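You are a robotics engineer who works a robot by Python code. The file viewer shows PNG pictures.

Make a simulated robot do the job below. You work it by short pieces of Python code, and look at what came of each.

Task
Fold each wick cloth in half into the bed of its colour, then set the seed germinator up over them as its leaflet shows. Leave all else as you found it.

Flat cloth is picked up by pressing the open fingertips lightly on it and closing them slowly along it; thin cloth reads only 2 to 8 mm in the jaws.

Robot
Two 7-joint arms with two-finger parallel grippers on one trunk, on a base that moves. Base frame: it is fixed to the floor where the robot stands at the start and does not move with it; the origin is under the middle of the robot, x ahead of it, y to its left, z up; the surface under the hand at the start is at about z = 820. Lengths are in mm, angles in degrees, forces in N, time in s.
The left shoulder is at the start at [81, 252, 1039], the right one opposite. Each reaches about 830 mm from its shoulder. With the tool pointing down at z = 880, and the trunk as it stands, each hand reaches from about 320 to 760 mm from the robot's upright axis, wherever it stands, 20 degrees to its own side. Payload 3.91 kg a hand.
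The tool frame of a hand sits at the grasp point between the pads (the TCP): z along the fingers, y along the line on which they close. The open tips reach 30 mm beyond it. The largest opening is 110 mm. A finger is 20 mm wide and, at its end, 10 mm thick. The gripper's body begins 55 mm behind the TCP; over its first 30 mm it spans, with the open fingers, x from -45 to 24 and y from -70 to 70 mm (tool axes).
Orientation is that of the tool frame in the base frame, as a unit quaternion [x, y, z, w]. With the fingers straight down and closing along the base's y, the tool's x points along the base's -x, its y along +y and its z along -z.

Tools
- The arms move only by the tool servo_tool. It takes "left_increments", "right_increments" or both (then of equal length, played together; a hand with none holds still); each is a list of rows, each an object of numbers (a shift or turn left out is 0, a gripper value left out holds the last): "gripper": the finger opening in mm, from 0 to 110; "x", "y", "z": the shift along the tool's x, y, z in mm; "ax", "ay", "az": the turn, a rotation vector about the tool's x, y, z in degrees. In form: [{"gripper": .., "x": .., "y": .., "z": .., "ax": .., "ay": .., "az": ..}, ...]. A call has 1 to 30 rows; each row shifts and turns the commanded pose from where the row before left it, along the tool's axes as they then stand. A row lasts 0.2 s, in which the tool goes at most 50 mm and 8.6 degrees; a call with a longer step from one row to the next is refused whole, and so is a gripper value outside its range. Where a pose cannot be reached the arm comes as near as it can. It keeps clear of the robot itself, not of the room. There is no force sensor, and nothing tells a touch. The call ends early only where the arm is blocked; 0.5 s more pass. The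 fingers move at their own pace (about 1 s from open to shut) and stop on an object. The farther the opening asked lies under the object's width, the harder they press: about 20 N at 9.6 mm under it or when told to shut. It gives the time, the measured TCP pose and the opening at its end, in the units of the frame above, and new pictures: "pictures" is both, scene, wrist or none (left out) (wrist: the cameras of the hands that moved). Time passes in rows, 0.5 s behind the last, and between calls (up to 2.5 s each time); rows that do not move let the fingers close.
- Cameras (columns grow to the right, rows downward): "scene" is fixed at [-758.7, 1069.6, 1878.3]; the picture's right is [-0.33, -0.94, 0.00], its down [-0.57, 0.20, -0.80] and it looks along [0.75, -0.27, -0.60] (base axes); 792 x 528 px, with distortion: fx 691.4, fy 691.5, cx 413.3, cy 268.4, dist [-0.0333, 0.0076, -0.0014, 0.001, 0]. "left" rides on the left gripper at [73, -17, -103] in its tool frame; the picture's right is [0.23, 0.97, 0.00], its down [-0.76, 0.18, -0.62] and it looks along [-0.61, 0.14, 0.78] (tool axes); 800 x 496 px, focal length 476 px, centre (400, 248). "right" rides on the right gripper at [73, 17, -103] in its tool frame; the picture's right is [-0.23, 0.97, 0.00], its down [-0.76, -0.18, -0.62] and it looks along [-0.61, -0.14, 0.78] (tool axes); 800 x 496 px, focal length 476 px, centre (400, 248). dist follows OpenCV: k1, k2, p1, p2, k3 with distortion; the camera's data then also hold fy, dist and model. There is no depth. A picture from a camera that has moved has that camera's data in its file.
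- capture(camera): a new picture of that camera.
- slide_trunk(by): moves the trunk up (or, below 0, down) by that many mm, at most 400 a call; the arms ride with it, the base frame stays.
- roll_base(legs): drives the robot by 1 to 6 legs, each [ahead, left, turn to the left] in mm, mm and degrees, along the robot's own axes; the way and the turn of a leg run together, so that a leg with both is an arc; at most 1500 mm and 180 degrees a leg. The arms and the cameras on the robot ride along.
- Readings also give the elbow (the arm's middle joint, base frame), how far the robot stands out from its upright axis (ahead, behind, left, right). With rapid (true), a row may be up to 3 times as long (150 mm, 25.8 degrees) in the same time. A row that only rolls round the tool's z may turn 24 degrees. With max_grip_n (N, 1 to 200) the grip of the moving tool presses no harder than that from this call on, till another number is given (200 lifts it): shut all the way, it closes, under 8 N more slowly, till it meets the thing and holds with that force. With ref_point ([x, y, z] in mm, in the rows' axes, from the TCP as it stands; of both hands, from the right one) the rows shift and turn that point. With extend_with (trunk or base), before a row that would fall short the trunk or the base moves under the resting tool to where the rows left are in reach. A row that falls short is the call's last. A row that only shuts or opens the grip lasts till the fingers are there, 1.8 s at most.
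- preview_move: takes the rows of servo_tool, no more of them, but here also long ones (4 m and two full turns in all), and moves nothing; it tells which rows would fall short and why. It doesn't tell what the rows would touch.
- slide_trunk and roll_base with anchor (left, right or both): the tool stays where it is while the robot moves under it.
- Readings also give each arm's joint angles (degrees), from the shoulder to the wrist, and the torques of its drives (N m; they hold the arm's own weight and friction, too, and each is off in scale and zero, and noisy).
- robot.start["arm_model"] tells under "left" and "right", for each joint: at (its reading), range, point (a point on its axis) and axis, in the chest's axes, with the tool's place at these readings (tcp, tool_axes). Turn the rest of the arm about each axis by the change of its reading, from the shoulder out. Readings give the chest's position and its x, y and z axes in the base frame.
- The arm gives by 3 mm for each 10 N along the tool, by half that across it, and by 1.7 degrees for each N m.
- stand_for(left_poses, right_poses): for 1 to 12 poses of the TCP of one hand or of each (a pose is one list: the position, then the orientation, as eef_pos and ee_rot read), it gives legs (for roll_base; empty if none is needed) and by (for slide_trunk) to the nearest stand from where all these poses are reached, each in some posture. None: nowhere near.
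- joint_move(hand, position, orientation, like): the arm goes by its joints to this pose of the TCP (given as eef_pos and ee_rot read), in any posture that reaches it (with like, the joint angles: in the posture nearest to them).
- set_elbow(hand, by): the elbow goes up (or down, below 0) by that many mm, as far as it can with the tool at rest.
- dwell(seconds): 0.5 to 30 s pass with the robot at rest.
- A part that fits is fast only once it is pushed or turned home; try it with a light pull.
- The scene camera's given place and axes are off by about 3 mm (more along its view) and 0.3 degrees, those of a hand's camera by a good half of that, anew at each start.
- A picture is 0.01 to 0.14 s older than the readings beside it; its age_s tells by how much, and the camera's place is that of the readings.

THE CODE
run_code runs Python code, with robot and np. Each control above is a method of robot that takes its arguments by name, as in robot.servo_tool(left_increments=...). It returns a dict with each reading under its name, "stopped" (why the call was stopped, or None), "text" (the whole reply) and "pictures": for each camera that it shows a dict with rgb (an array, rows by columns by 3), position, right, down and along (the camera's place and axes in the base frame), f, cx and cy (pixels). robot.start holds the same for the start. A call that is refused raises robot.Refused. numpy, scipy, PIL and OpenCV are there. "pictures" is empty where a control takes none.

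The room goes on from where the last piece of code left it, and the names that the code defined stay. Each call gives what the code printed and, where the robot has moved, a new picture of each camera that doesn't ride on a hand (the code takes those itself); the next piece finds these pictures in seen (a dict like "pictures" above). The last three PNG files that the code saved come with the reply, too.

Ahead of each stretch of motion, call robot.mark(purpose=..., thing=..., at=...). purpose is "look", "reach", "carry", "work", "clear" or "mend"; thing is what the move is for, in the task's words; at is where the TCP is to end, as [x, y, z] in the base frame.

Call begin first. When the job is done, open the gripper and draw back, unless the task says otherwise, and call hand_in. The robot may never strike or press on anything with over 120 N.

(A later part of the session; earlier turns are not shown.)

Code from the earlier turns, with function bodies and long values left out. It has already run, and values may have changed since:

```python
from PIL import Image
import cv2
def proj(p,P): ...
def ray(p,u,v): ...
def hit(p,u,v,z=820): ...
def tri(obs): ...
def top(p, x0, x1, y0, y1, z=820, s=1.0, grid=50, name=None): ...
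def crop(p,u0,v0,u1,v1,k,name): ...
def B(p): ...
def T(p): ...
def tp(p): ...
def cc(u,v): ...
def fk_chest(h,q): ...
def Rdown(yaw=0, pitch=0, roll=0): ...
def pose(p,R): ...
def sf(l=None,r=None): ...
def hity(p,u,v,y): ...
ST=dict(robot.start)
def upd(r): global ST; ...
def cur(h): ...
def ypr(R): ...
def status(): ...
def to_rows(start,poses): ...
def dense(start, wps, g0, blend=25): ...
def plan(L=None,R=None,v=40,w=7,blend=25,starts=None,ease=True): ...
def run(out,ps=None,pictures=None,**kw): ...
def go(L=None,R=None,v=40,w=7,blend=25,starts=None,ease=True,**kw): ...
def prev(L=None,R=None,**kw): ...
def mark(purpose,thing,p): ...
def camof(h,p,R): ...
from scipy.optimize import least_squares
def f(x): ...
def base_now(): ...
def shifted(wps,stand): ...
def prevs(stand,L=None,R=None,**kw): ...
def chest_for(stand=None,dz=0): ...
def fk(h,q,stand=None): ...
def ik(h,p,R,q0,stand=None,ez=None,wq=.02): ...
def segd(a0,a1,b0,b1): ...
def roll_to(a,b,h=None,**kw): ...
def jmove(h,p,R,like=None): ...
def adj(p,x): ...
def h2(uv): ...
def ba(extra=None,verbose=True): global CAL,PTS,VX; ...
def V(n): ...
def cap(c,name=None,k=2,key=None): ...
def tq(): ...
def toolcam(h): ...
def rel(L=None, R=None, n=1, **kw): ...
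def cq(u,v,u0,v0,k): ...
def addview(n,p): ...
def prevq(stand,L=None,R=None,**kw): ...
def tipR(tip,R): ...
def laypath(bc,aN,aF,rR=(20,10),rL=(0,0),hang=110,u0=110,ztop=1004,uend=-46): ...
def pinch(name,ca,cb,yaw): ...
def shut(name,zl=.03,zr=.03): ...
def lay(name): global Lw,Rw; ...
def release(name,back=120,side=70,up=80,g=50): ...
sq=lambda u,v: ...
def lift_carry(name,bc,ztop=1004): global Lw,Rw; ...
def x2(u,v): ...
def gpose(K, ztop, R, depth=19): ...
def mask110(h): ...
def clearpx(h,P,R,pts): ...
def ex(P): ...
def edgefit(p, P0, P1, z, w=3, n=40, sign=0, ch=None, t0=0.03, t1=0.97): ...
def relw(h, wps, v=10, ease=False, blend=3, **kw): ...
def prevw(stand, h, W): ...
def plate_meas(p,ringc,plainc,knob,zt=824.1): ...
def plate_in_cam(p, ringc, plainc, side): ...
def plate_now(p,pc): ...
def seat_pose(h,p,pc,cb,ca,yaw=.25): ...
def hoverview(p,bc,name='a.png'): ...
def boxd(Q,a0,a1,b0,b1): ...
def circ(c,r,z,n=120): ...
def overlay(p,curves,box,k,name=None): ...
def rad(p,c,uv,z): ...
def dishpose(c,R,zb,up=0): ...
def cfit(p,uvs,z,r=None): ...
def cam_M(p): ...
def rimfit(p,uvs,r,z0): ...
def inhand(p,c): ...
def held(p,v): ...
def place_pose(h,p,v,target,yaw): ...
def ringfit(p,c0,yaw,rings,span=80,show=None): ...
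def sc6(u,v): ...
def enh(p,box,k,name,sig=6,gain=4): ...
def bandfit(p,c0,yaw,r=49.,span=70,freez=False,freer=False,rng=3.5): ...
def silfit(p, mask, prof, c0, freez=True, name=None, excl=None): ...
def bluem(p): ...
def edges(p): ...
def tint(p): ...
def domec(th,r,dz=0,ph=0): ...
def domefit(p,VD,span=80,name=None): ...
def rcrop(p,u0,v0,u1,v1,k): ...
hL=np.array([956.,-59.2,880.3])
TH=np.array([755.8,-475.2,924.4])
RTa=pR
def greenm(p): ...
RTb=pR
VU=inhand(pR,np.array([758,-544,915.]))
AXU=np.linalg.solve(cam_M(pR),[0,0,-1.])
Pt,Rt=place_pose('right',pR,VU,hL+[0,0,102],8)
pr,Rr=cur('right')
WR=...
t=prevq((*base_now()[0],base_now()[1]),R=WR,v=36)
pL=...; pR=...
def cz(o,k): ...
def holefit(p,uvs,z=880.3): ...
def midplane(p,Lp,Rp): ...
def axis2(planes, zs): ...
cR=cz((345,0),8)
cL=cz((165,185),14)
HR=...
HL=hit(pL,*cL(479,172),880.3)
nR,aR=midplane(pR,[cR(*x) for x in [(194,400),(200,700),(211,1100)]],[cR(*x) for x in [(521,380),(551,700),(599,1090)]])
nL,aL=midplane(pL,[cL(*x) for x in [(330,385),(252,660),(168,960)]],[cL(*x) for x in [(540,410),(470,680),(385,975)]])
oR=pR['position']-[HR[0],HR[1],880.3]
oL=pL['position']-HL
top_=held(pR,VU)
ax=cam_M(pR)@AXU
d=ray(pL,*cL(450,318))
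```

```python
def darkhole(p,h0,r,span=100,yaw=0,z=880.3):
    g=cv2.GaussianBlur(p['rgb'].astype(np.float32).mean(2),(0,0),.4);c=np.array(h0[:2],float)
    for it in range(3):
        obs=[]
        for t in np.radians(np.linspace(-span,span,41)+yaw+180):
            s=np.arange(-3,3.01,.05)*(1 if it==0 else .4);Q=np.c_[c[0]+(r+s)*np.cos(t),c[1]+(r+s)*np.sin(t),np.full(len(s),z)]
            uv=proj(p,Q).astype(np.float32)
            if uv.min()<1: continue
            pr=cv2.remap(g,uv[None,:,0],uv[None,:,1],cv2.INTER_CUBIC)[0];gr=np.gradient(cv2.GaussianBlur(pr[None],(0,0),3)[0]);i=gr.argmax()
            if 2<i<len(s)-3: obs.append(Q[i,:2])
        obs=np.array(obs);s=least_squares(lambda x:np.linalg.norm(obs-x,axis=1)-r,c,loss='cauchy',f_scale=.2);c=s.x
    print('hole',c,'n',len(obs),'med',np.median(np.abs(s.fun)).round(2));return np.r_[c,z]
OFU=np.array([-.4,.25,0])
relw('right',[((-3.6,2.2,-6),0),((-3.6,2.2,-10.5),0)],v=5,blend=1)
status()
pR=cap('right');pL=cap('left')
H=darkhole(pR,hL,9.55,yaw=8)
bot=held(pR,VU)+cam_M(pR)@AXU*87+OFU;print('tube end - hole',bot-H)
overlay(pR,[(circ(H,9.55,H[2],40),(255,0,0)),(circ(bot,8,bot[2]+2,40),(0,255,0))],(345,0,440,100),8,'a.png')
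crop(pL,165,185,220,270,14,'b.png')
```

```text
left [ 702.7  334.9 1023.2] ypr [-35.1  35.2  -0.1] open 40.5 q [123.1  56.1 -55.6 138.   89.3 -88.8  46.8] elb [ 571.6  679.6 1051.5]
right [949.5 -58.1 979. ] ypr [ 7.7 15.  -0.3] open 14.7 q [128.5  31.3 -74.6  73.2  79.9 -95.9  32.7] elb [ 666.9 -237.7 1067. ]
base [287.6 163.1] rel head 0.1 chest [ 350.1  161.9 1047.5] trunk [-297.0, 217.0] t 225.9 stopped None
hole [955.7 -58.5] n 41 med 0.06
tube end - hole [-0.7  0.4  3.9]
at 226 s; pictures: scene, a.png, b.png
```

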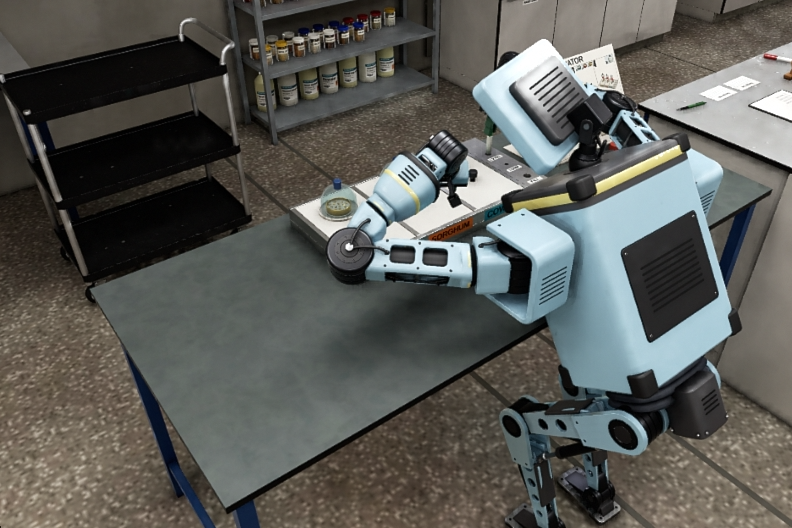

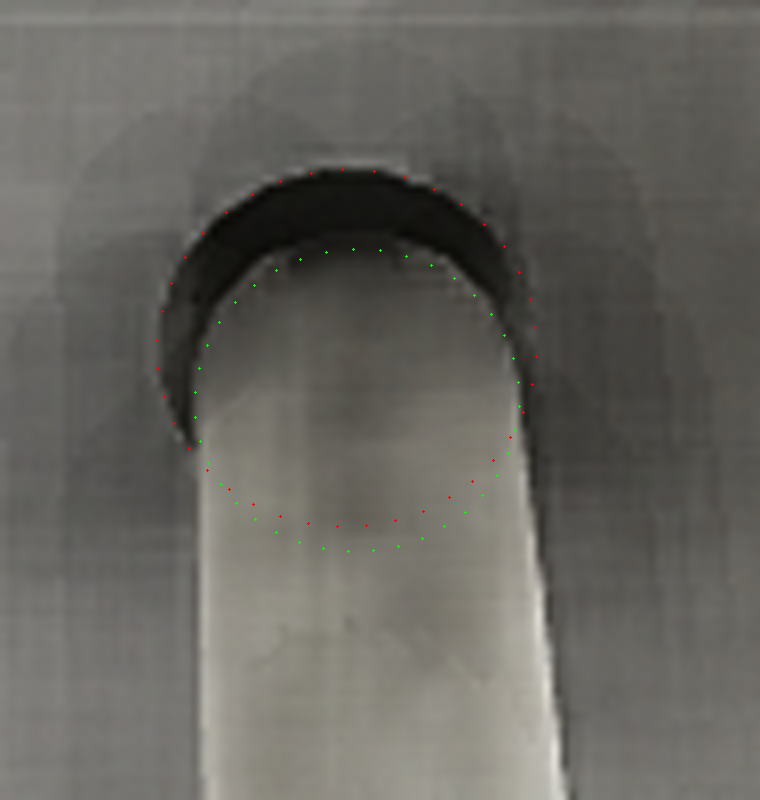

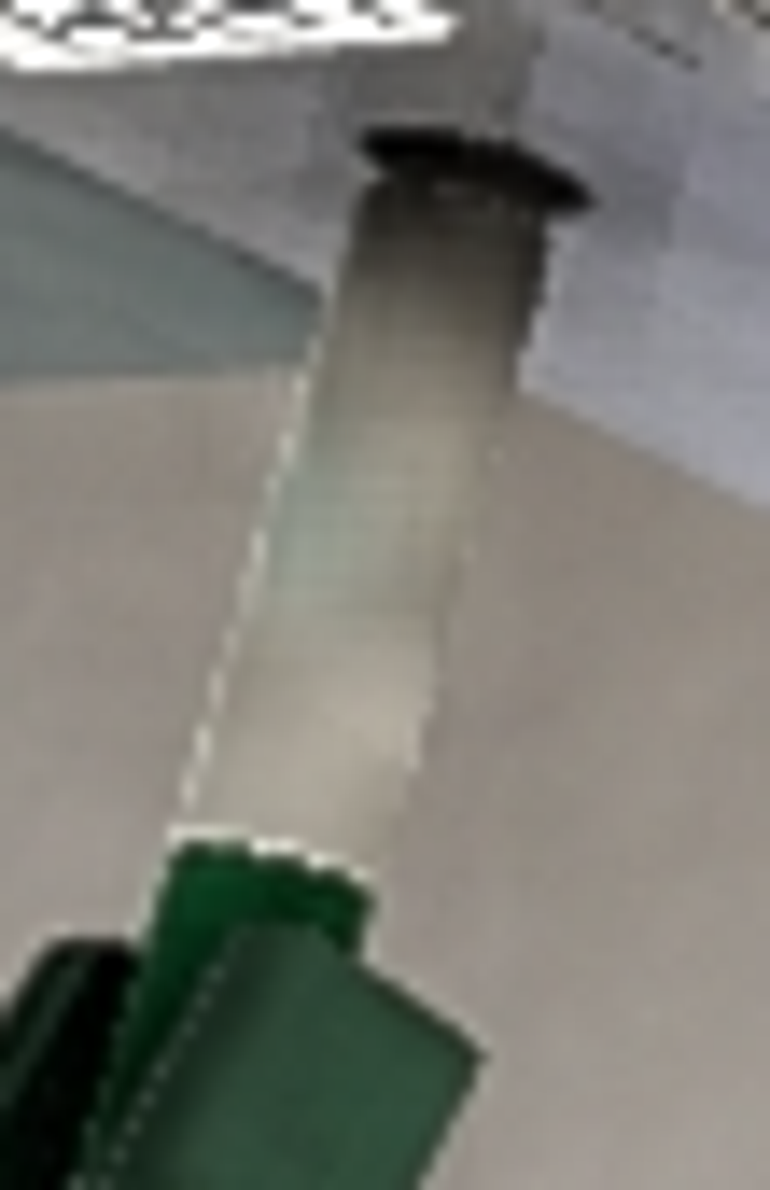

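```python
tq();p0=cur('right')[0]
mark('carry','level tube',p0+[0,0,-52])
P,Rr=cur('right');s=np.array([.4,-.2,0])
zs=[-3,-8,-16,-26,-35,-41,-45,-48,-50]
out={'right_increments':to_rows(cur('right'),[(P+s+[0,0,z],Rr,None) for z in zs])}
run(out);status();tq();print(cur('right')[0]-p0)
pR=cap('right','a.png');pL=cap('left')
H=darkhole(pR,hL,9.55,yaw=8)
bot=held(pR,VU)+cam_M(pR)@AXU*87+OFU;print('tube end - hole',bot-H)
crop(pL,165,185,220,270,14,'b.png')
```

```text
left tq [15.51, 0.09, 8.32, -1.96, -0.53, 0.66, 0.02]
right tq [19.81, 0.82, 7.09, 0.44, -0.18, 0.55, 0.2]
left [ 702.6  335.  1023.2] ypr [-35.1  35.2  -0.1] open 40.5 q [122.9  56.1 -55.7 138.1  89.2 -88.7  46.8] elb [ 571.4  676.4 1051.3]
right [950.7 -58.2 931.3] ypr [ 7.7 15.  -0.3] open 14.7 q [123.9  32.9 -76.5  76.2  77.9 -91.1  34.2] elb [ 662.9 -245.7 1044.6]
base [287.6 163.1] rel head 0.1 chest [ 349.   160.4 1048.3] trunk [-297.0, 217.0] t 228.0 stopped None
left tq [15.63, 0.25, 8.28, -1.96, -0.52, 0.66, 0.03]
right tq [19.62, 0.89, 7.44, 0.56, -0.24, 0.52, 0.26]
[  1.2  -0.2 -47.7]
hole [956.2 -58.9] n 41 med 0.16
tube end - hole [ -0.5   0.1 -45.7]
at 228 s; pictures: scene, a.png, b.png
```

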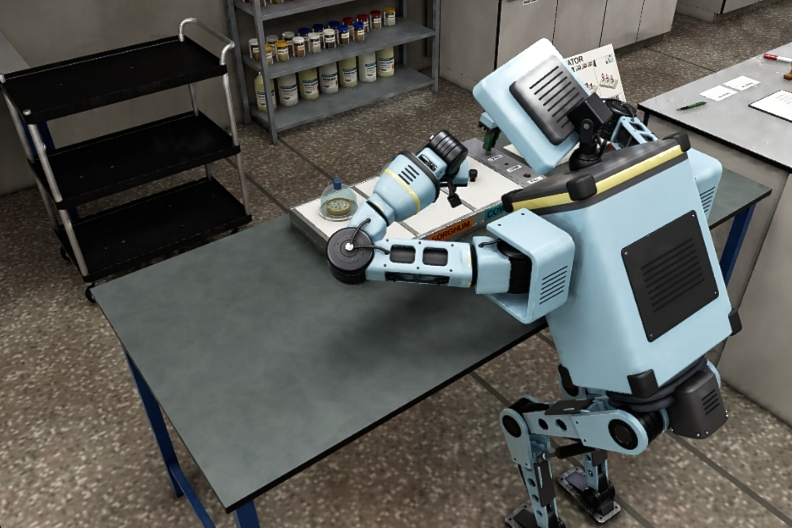

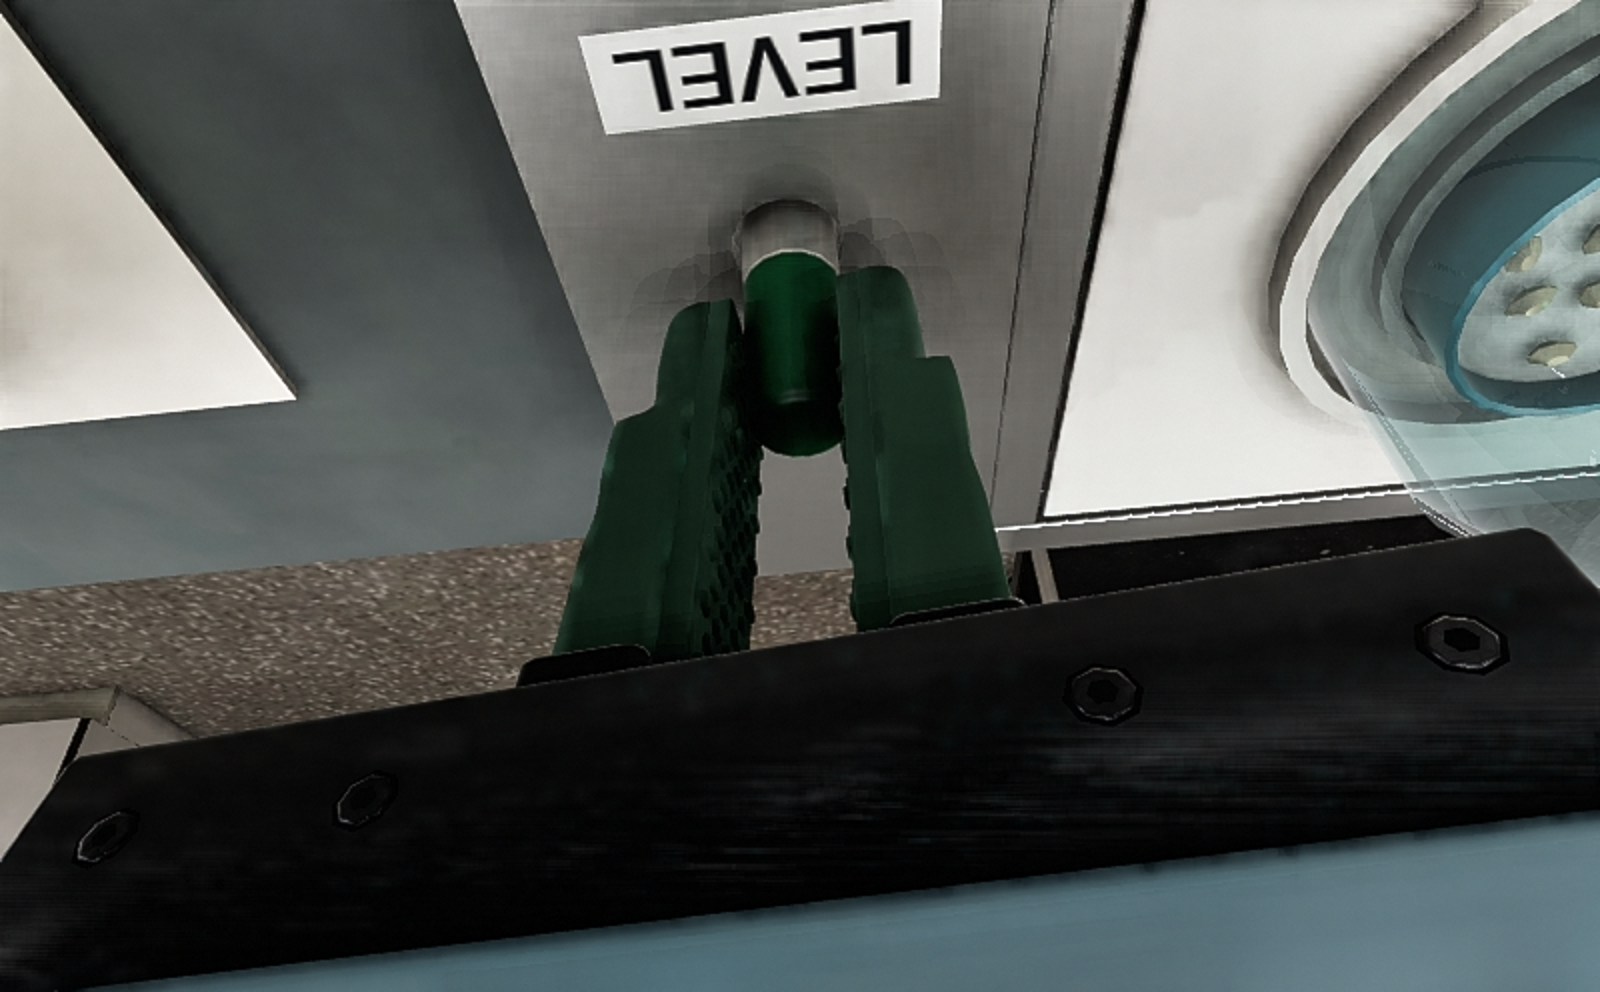

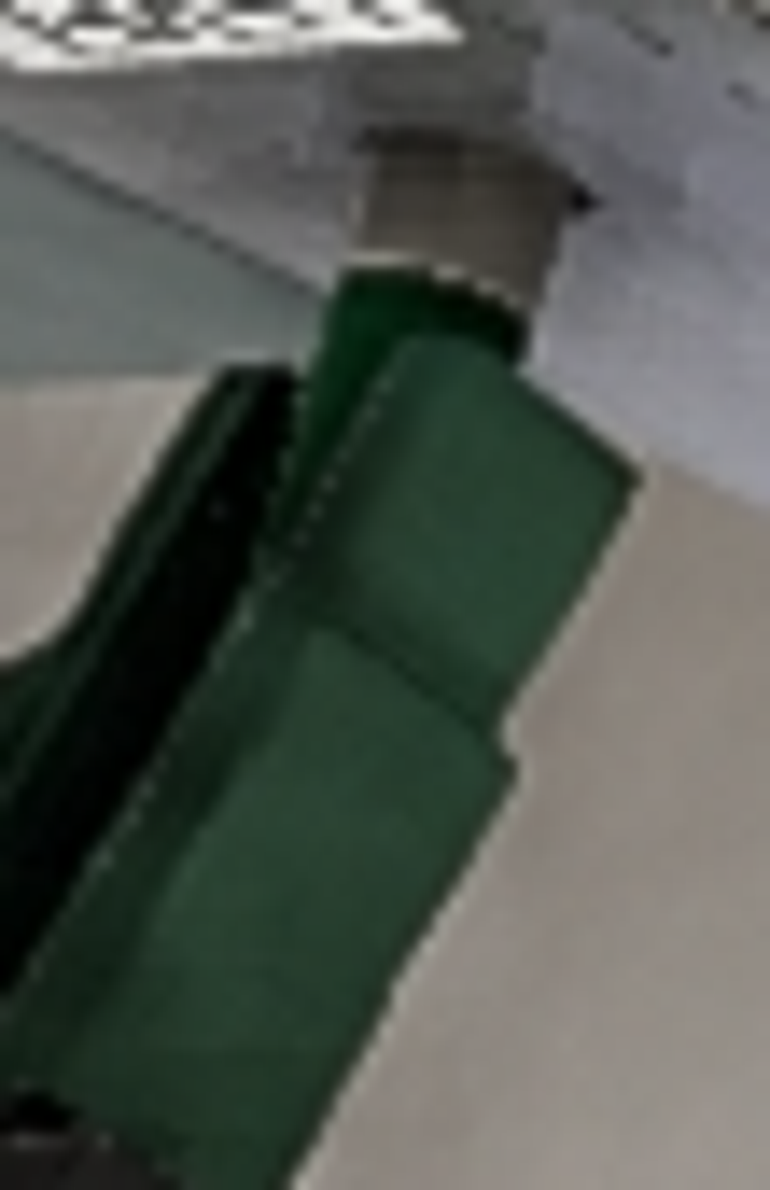

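```python
p0=cur('right')[0];mark('work','level tube',p0+[0,0,-7])
relw('right',[((0,0,-7),0)],v=2.4)
status();tq();print(cur('right')[0]-p0)
pR=cap('right','a.png');pL=cap('left')
crop(pL,165,185,220,270,14,'b.png')
```

```text
left [ 702.   335.1 1023.5] ypr [-35.1  35.2  -0.1] open 40.5 q [122.9  56.1 -55.7 138.1  89.1 -88.6  46.8] elb [ 571.4  676.4 1051.3]
right [948.9 -56.3 927.8] ypr [ 7.9 15.2 -0.5] open 14.7 q [123.5  33.1 -76.4  76.8  77.5 -90.8  34.5] elb [ 659.8 -249.3 1045. ]
base [287.6 163.1] rel head 0.1 chest [ 349.   161.  1047.7] trunk [-297.0, 217.0] t 228.7 stopped None
left tq [14.77, 0.27, 8.21, -1.89, -0.57, 0.69, 0.03]
right tq [14.18, 0.63, 4.72, 0.72, 0.22, 0.27, 0.27]
[-1.8  1.9 -3.5]
at 229 s; pictures: scene, a.png, b.png
```

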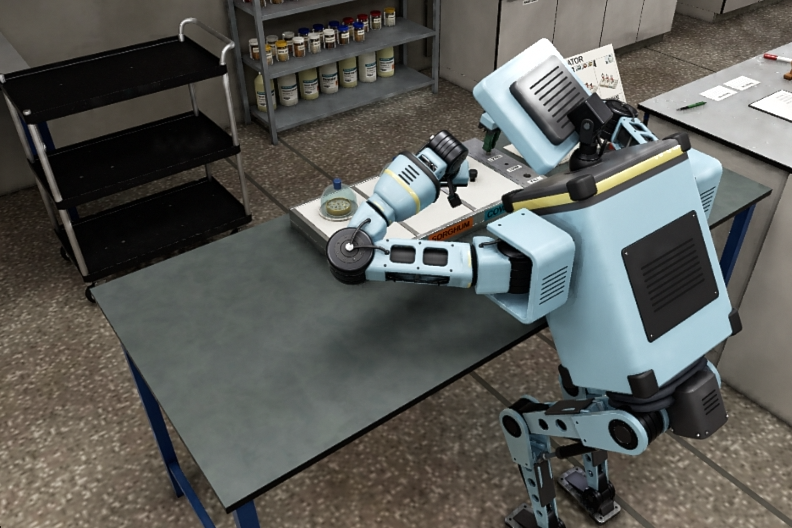

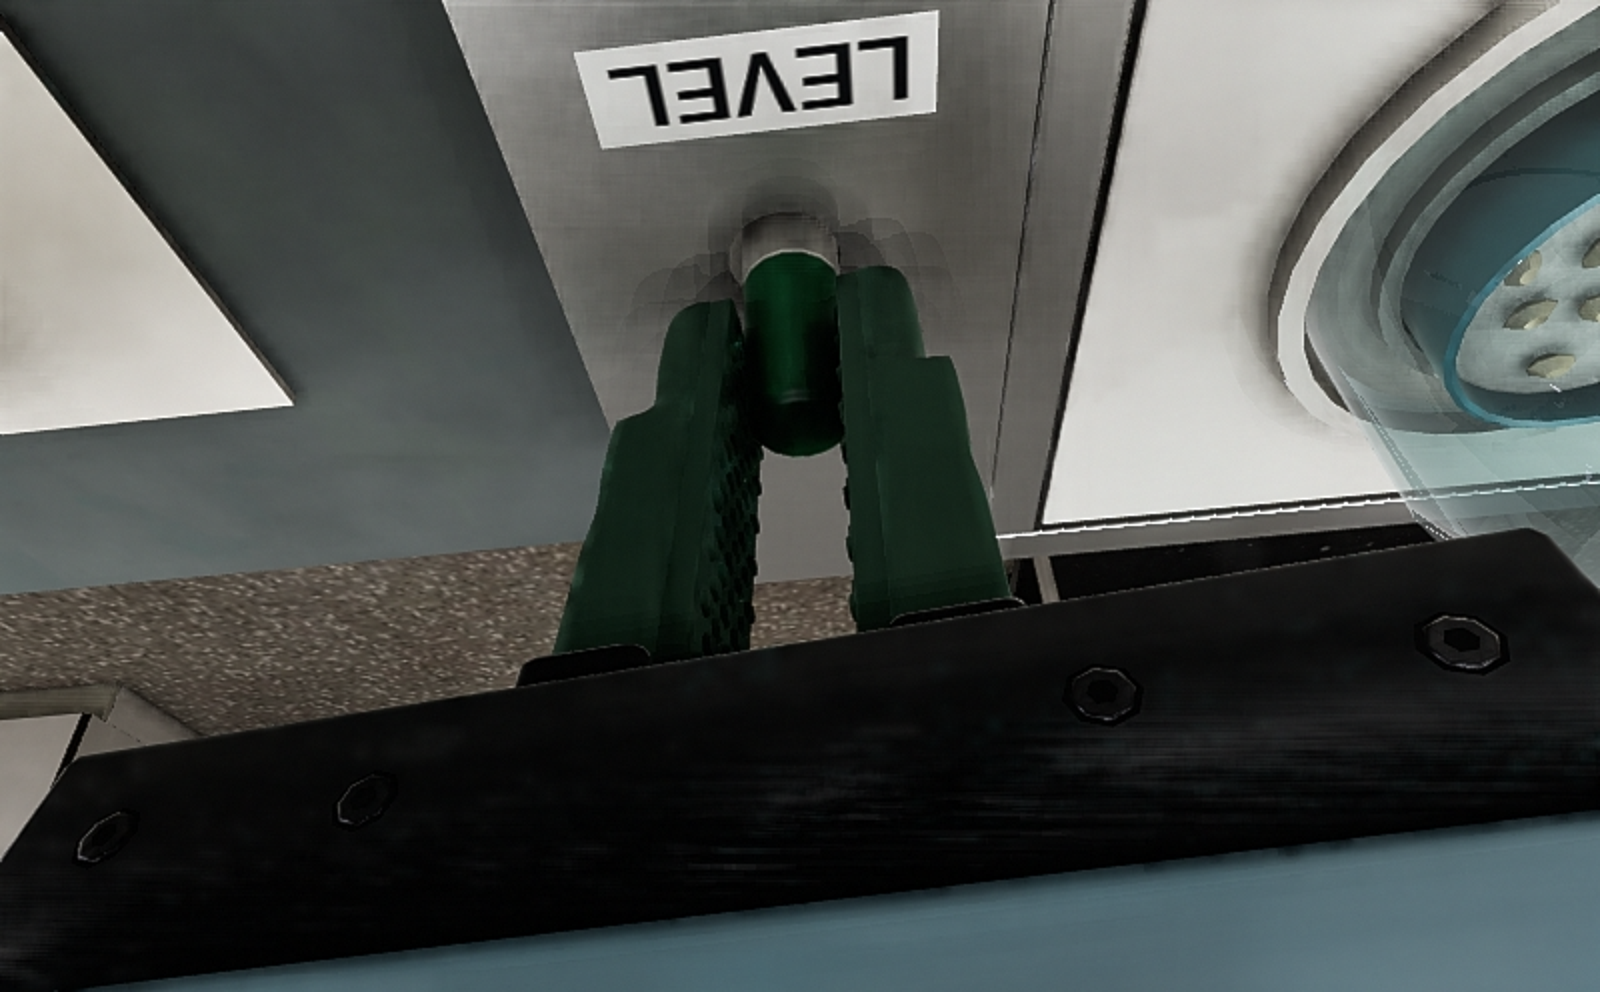

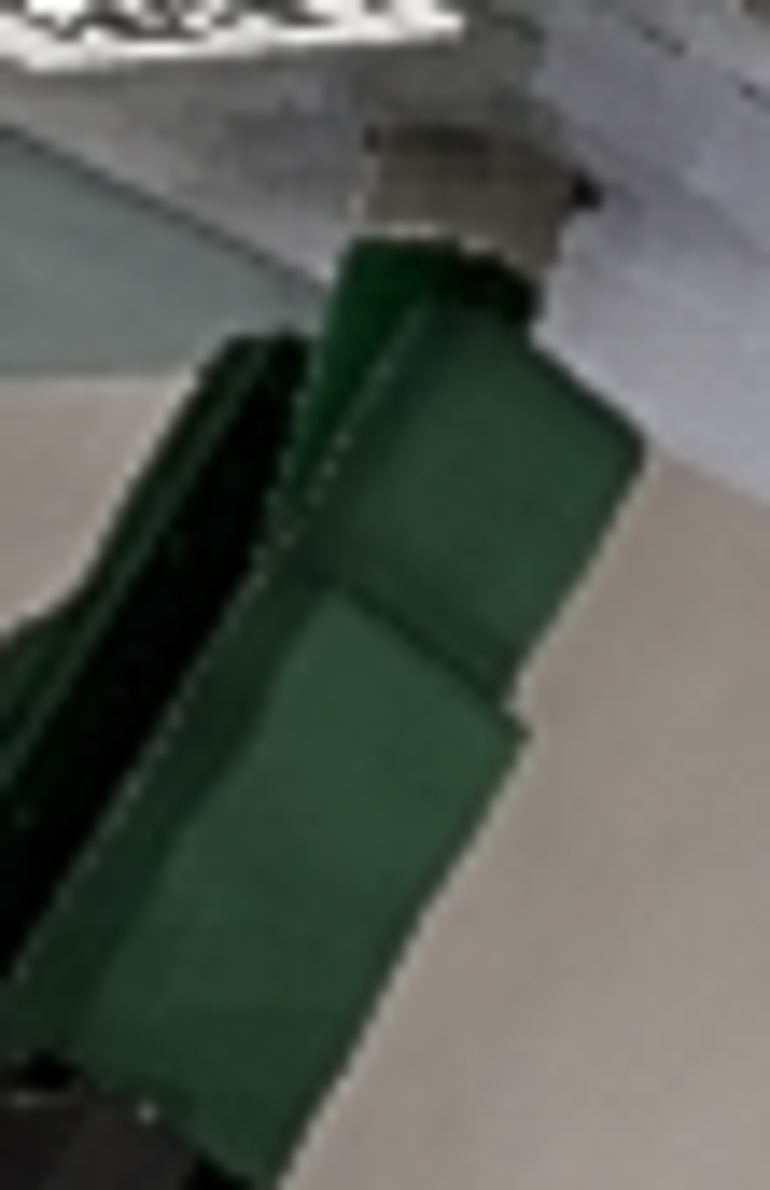

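```python
A=rcrop(RTa,680,65,800,185,8);Bq=rcrop(RTb,710,115,800,235,8)
W=Image.new('RGB',(1690,960));W.paste(A,(0,0));W.paste(Bq,(965,0));W.save('a.png')
```

```text
at 229 s; pictures: a.png
```

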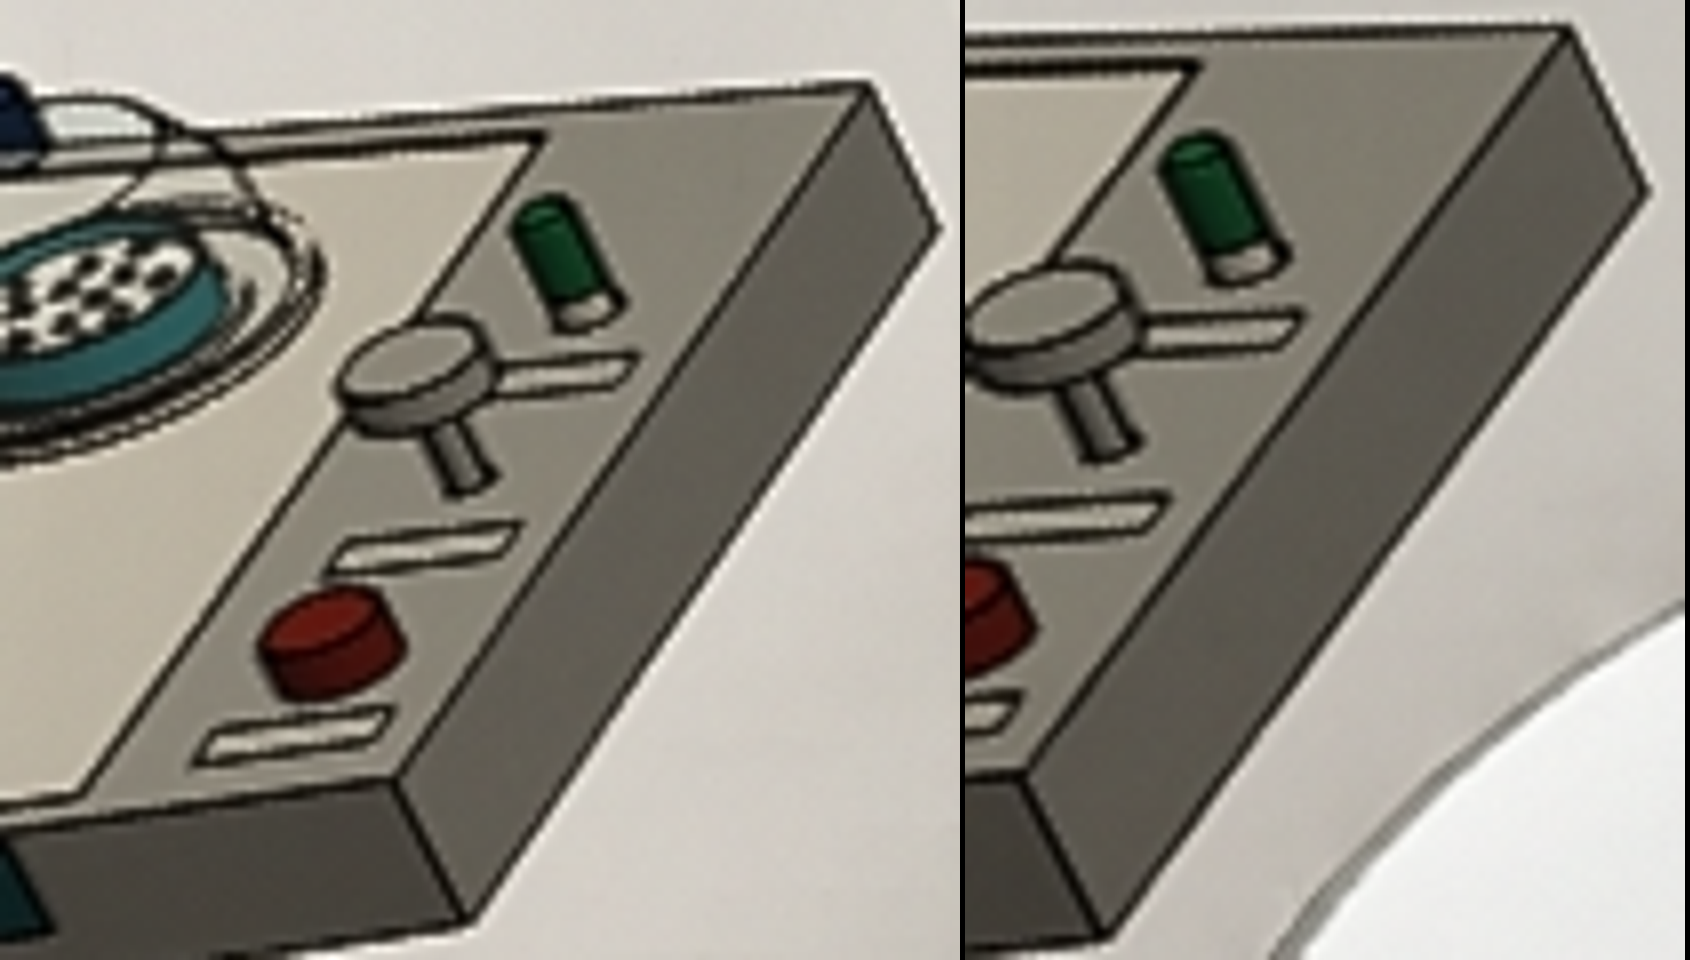

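```python
def lab(p,c2x,z=880.3):
    g=p['rgb'].astype(np.float32).mean(2);c=np.array([h2(x) for x in c2x],np.float32).reshape(-1,1,2)
    c=cv2.cornerSubPix(g,c.copy(),(5,5),(-1,-1),(3,40,.01))[:,0];return c
print('before',lab(pR,[(574,53),(601,149),(936,112),(939,10)]).round(1).tolist())
relw('right',[((0,0,-5.5),0)],v=2.8);tq();print(cur('right')[0])
pR=cap('right');print('pressed',lab(pR,[(574,53),(601,149),(936,112),(939,10)]).round(1).tolist());crop(pR,270,0,490,240,4,'a.png')
relw('right',[((0,0,12.5),0)],v=4.2);tq();print(cur('right')[0])
pR=cap('right');crop(pR,270,0,490,240,4,'b.png')
```

```text
before [[286.20001220703125, 25.799999237060547], [300.5, 73.9000015258789], [467.5, 55.400001525878906], [468.79998779296875, 4.5]]
left tq [15.02, 0.28, 8.33, -1.98, -0.52, 0.65, 0.04]
right tq [8.76, -0.09, 1.64, -0.25, 0.4, 0.09, 0.2]
[948.8 -56.3 927.7]
pressed [[285.3999938964844, 26.600000381469727], [299.79998779296875, 74.5999984741211], [466.8999938964844, 55.79999923706055], [468.5, 5.199999809265137]]
left tq [15.54, 0.1, 8.12, -1.97, -0.55, 0.68, 0.02]
right tq [20.47, 0.7, 7.38, 0.66, -0.14, 0.38, 0.22]
[949.2 -57.6 928.8]
at 230 s; pictures: scene, a.png, b.png
```

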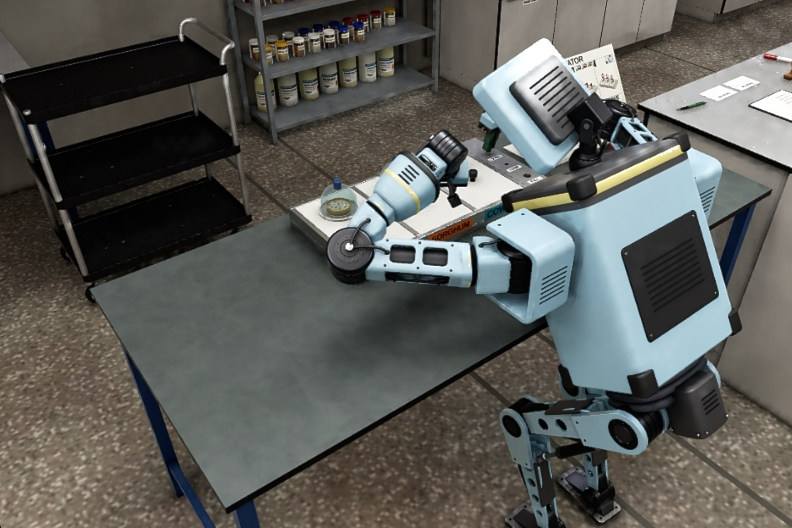

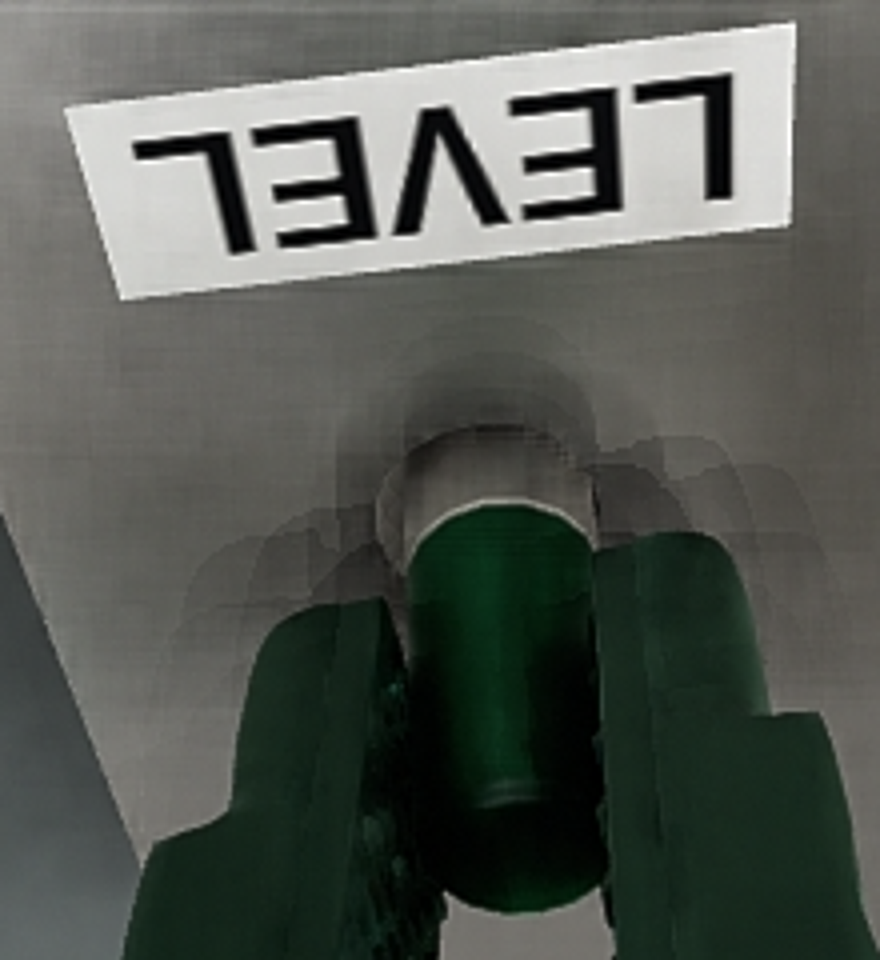

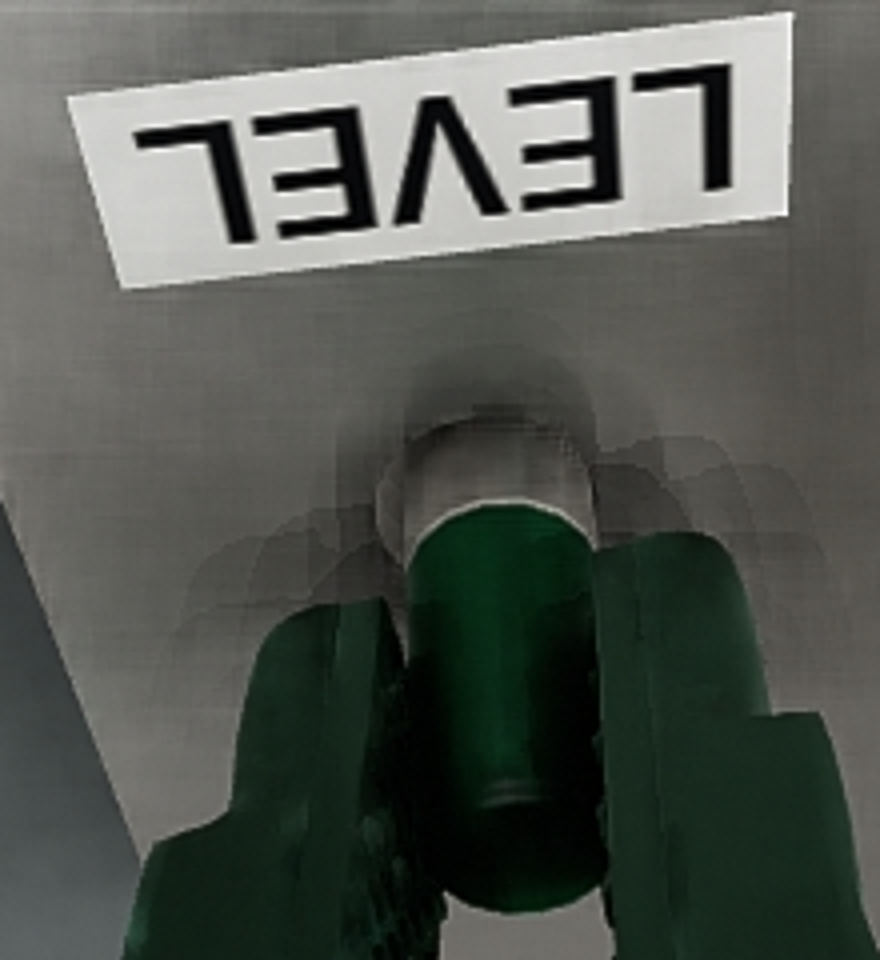

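```python
print('now',lab(pR,[(574,48),(601,144),(934,108),(937,7)]).round(1).tolist())
relw('right',[((0,0,3),0)],v=3.1);tq();print(cur('right')[0])
pR=cap('right');crop(pR,270,0,490,240,4,'b.png')
```

```text
now [[286.0, 23.899999618530273], [300.1000061035156, 71.69999694824219], [466.5, 53.400001525878906], [467.79998779296875, 2.4000000953674316]]
left tq [14.72, 0.17, 8.18, -1.92, -0.54, 0.68, 0.03]
right tq [20.01, 0.12, 7.29, 0.23, -0.17, 0.43, 0.23]
[949.1 -58.9 931.6]
at 231 s; pictures: scene, b.png
```

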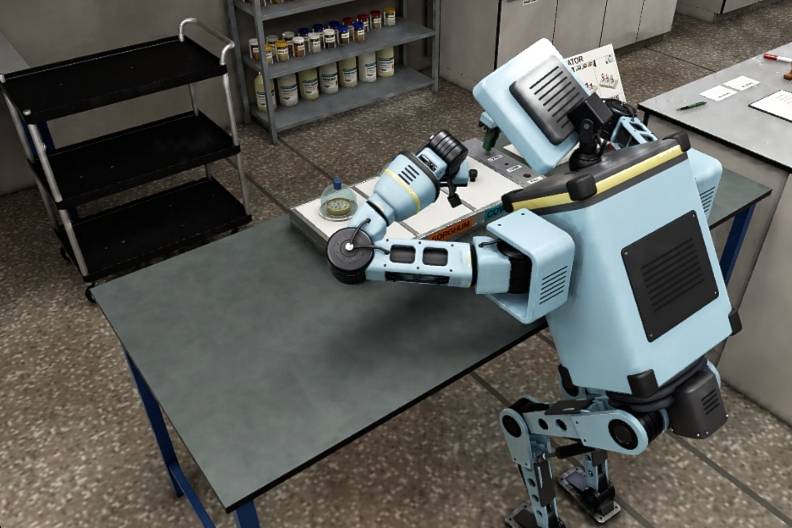

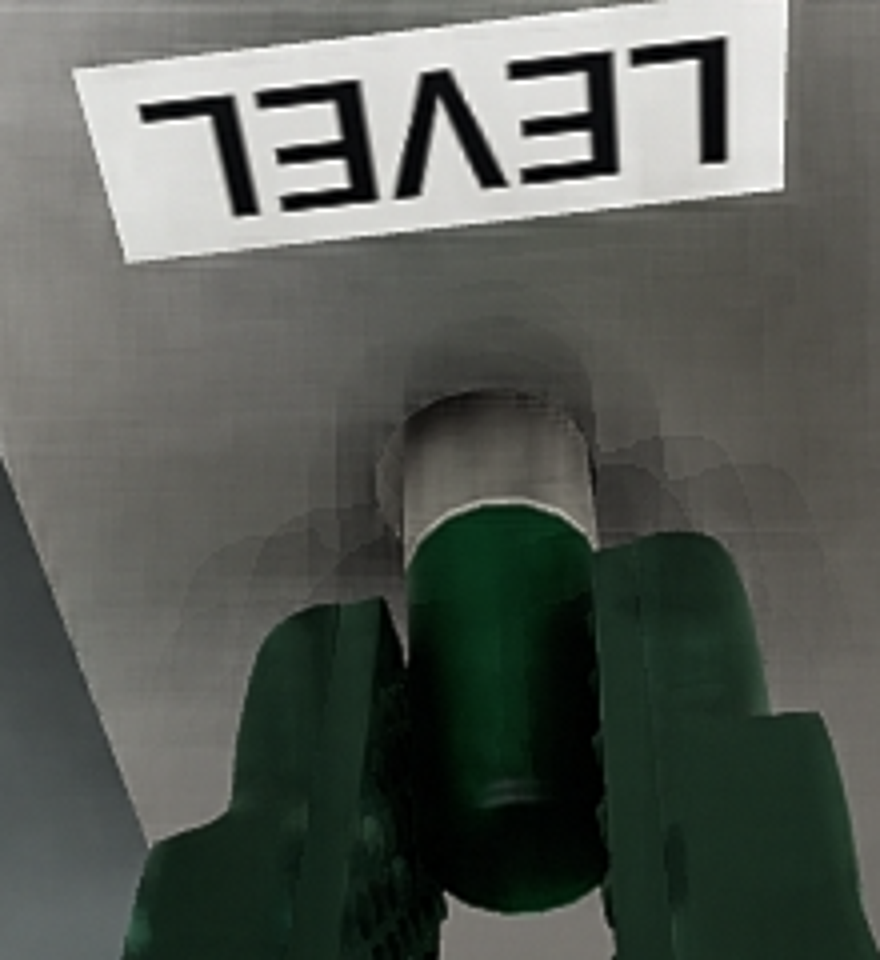

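```python
mark('work','level tube',cur('right')[0]+[0,0,-5])
relw('right',[((0,0,-6.3),0)],v=3.2);tq()
pR=cap('right');print(lab(pR,[(574,53),(601,149),(936,112),(939,10)]).round(1).tolist())
pr,Rr=cur('right')
RT2=Rdown(-15,15)
hv=gpose(TH,TH[2],RT2,12)+[0,0,24]-RT2[:,2]*10;print(hv)
WR=[(pr+[0,0,30],Rr,34),(pr+[-35,-10,60],Rr,40),(np.array([810,-170,1000.]),Rdown(0,15),52),(hv+[0,45,25],RT2,56),(hv,RT2,56)]
t=prevq((*base_now()[0],base_now()[1]),R=WR);print(t)
mark('clear','level tube',pr+[0,0,30])
run(dict(right_increments=[dict(gripper=32)]))
pR=cap('right','b.png');print(ST['right_opening'])
if ST['right_opening']>26 and 'every row' in t:
    mark('reach','thermometer',hv)
    go(R=WR);status()
    pL=cap('left','c.png');pR=cap('right','a.png')
```

```text
left tq [15.02, 0.38, 8.2, -1.99, -0.56, 0.69, 0.03]
right tq [17.6, 1.01, 6.5, 0.84, -0.12, 0.44, 0.25]
[[287.5, 23.100000381469727], [301.79998779296875, 71.5999984741211], [469.5, 53.400001525878906], [470.79998779296875, 1.7000000476837158]]
[ 747.1 -472.9  975. ]
15 rows: every row is in reach
31.9
left [ 703.9  335.1 1023.6] ypr [-35.1  35.2  -0.1] open 40.5 q [122.3  55.8 -54.9 138.1  89.  -89.2  46.9] elb [ 572.   674.1 1050.7]
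right [ 747.2 -473.9  973.7] ypr [-15.   15.1  -0. ] open 55.8 q [119.2  86.5 -63.9  85.2  84.3 -96.8  12.3] elb [ 414.2 -421.4 1045.8]
base [287.6 163.1] rel head 0.1 chest [ 349.7  162.  1047.7] trunk [-297.0, 217.0] t 236.2 stopped None
at 236 s; pictures: scene, b.png, c.png, a.png
```

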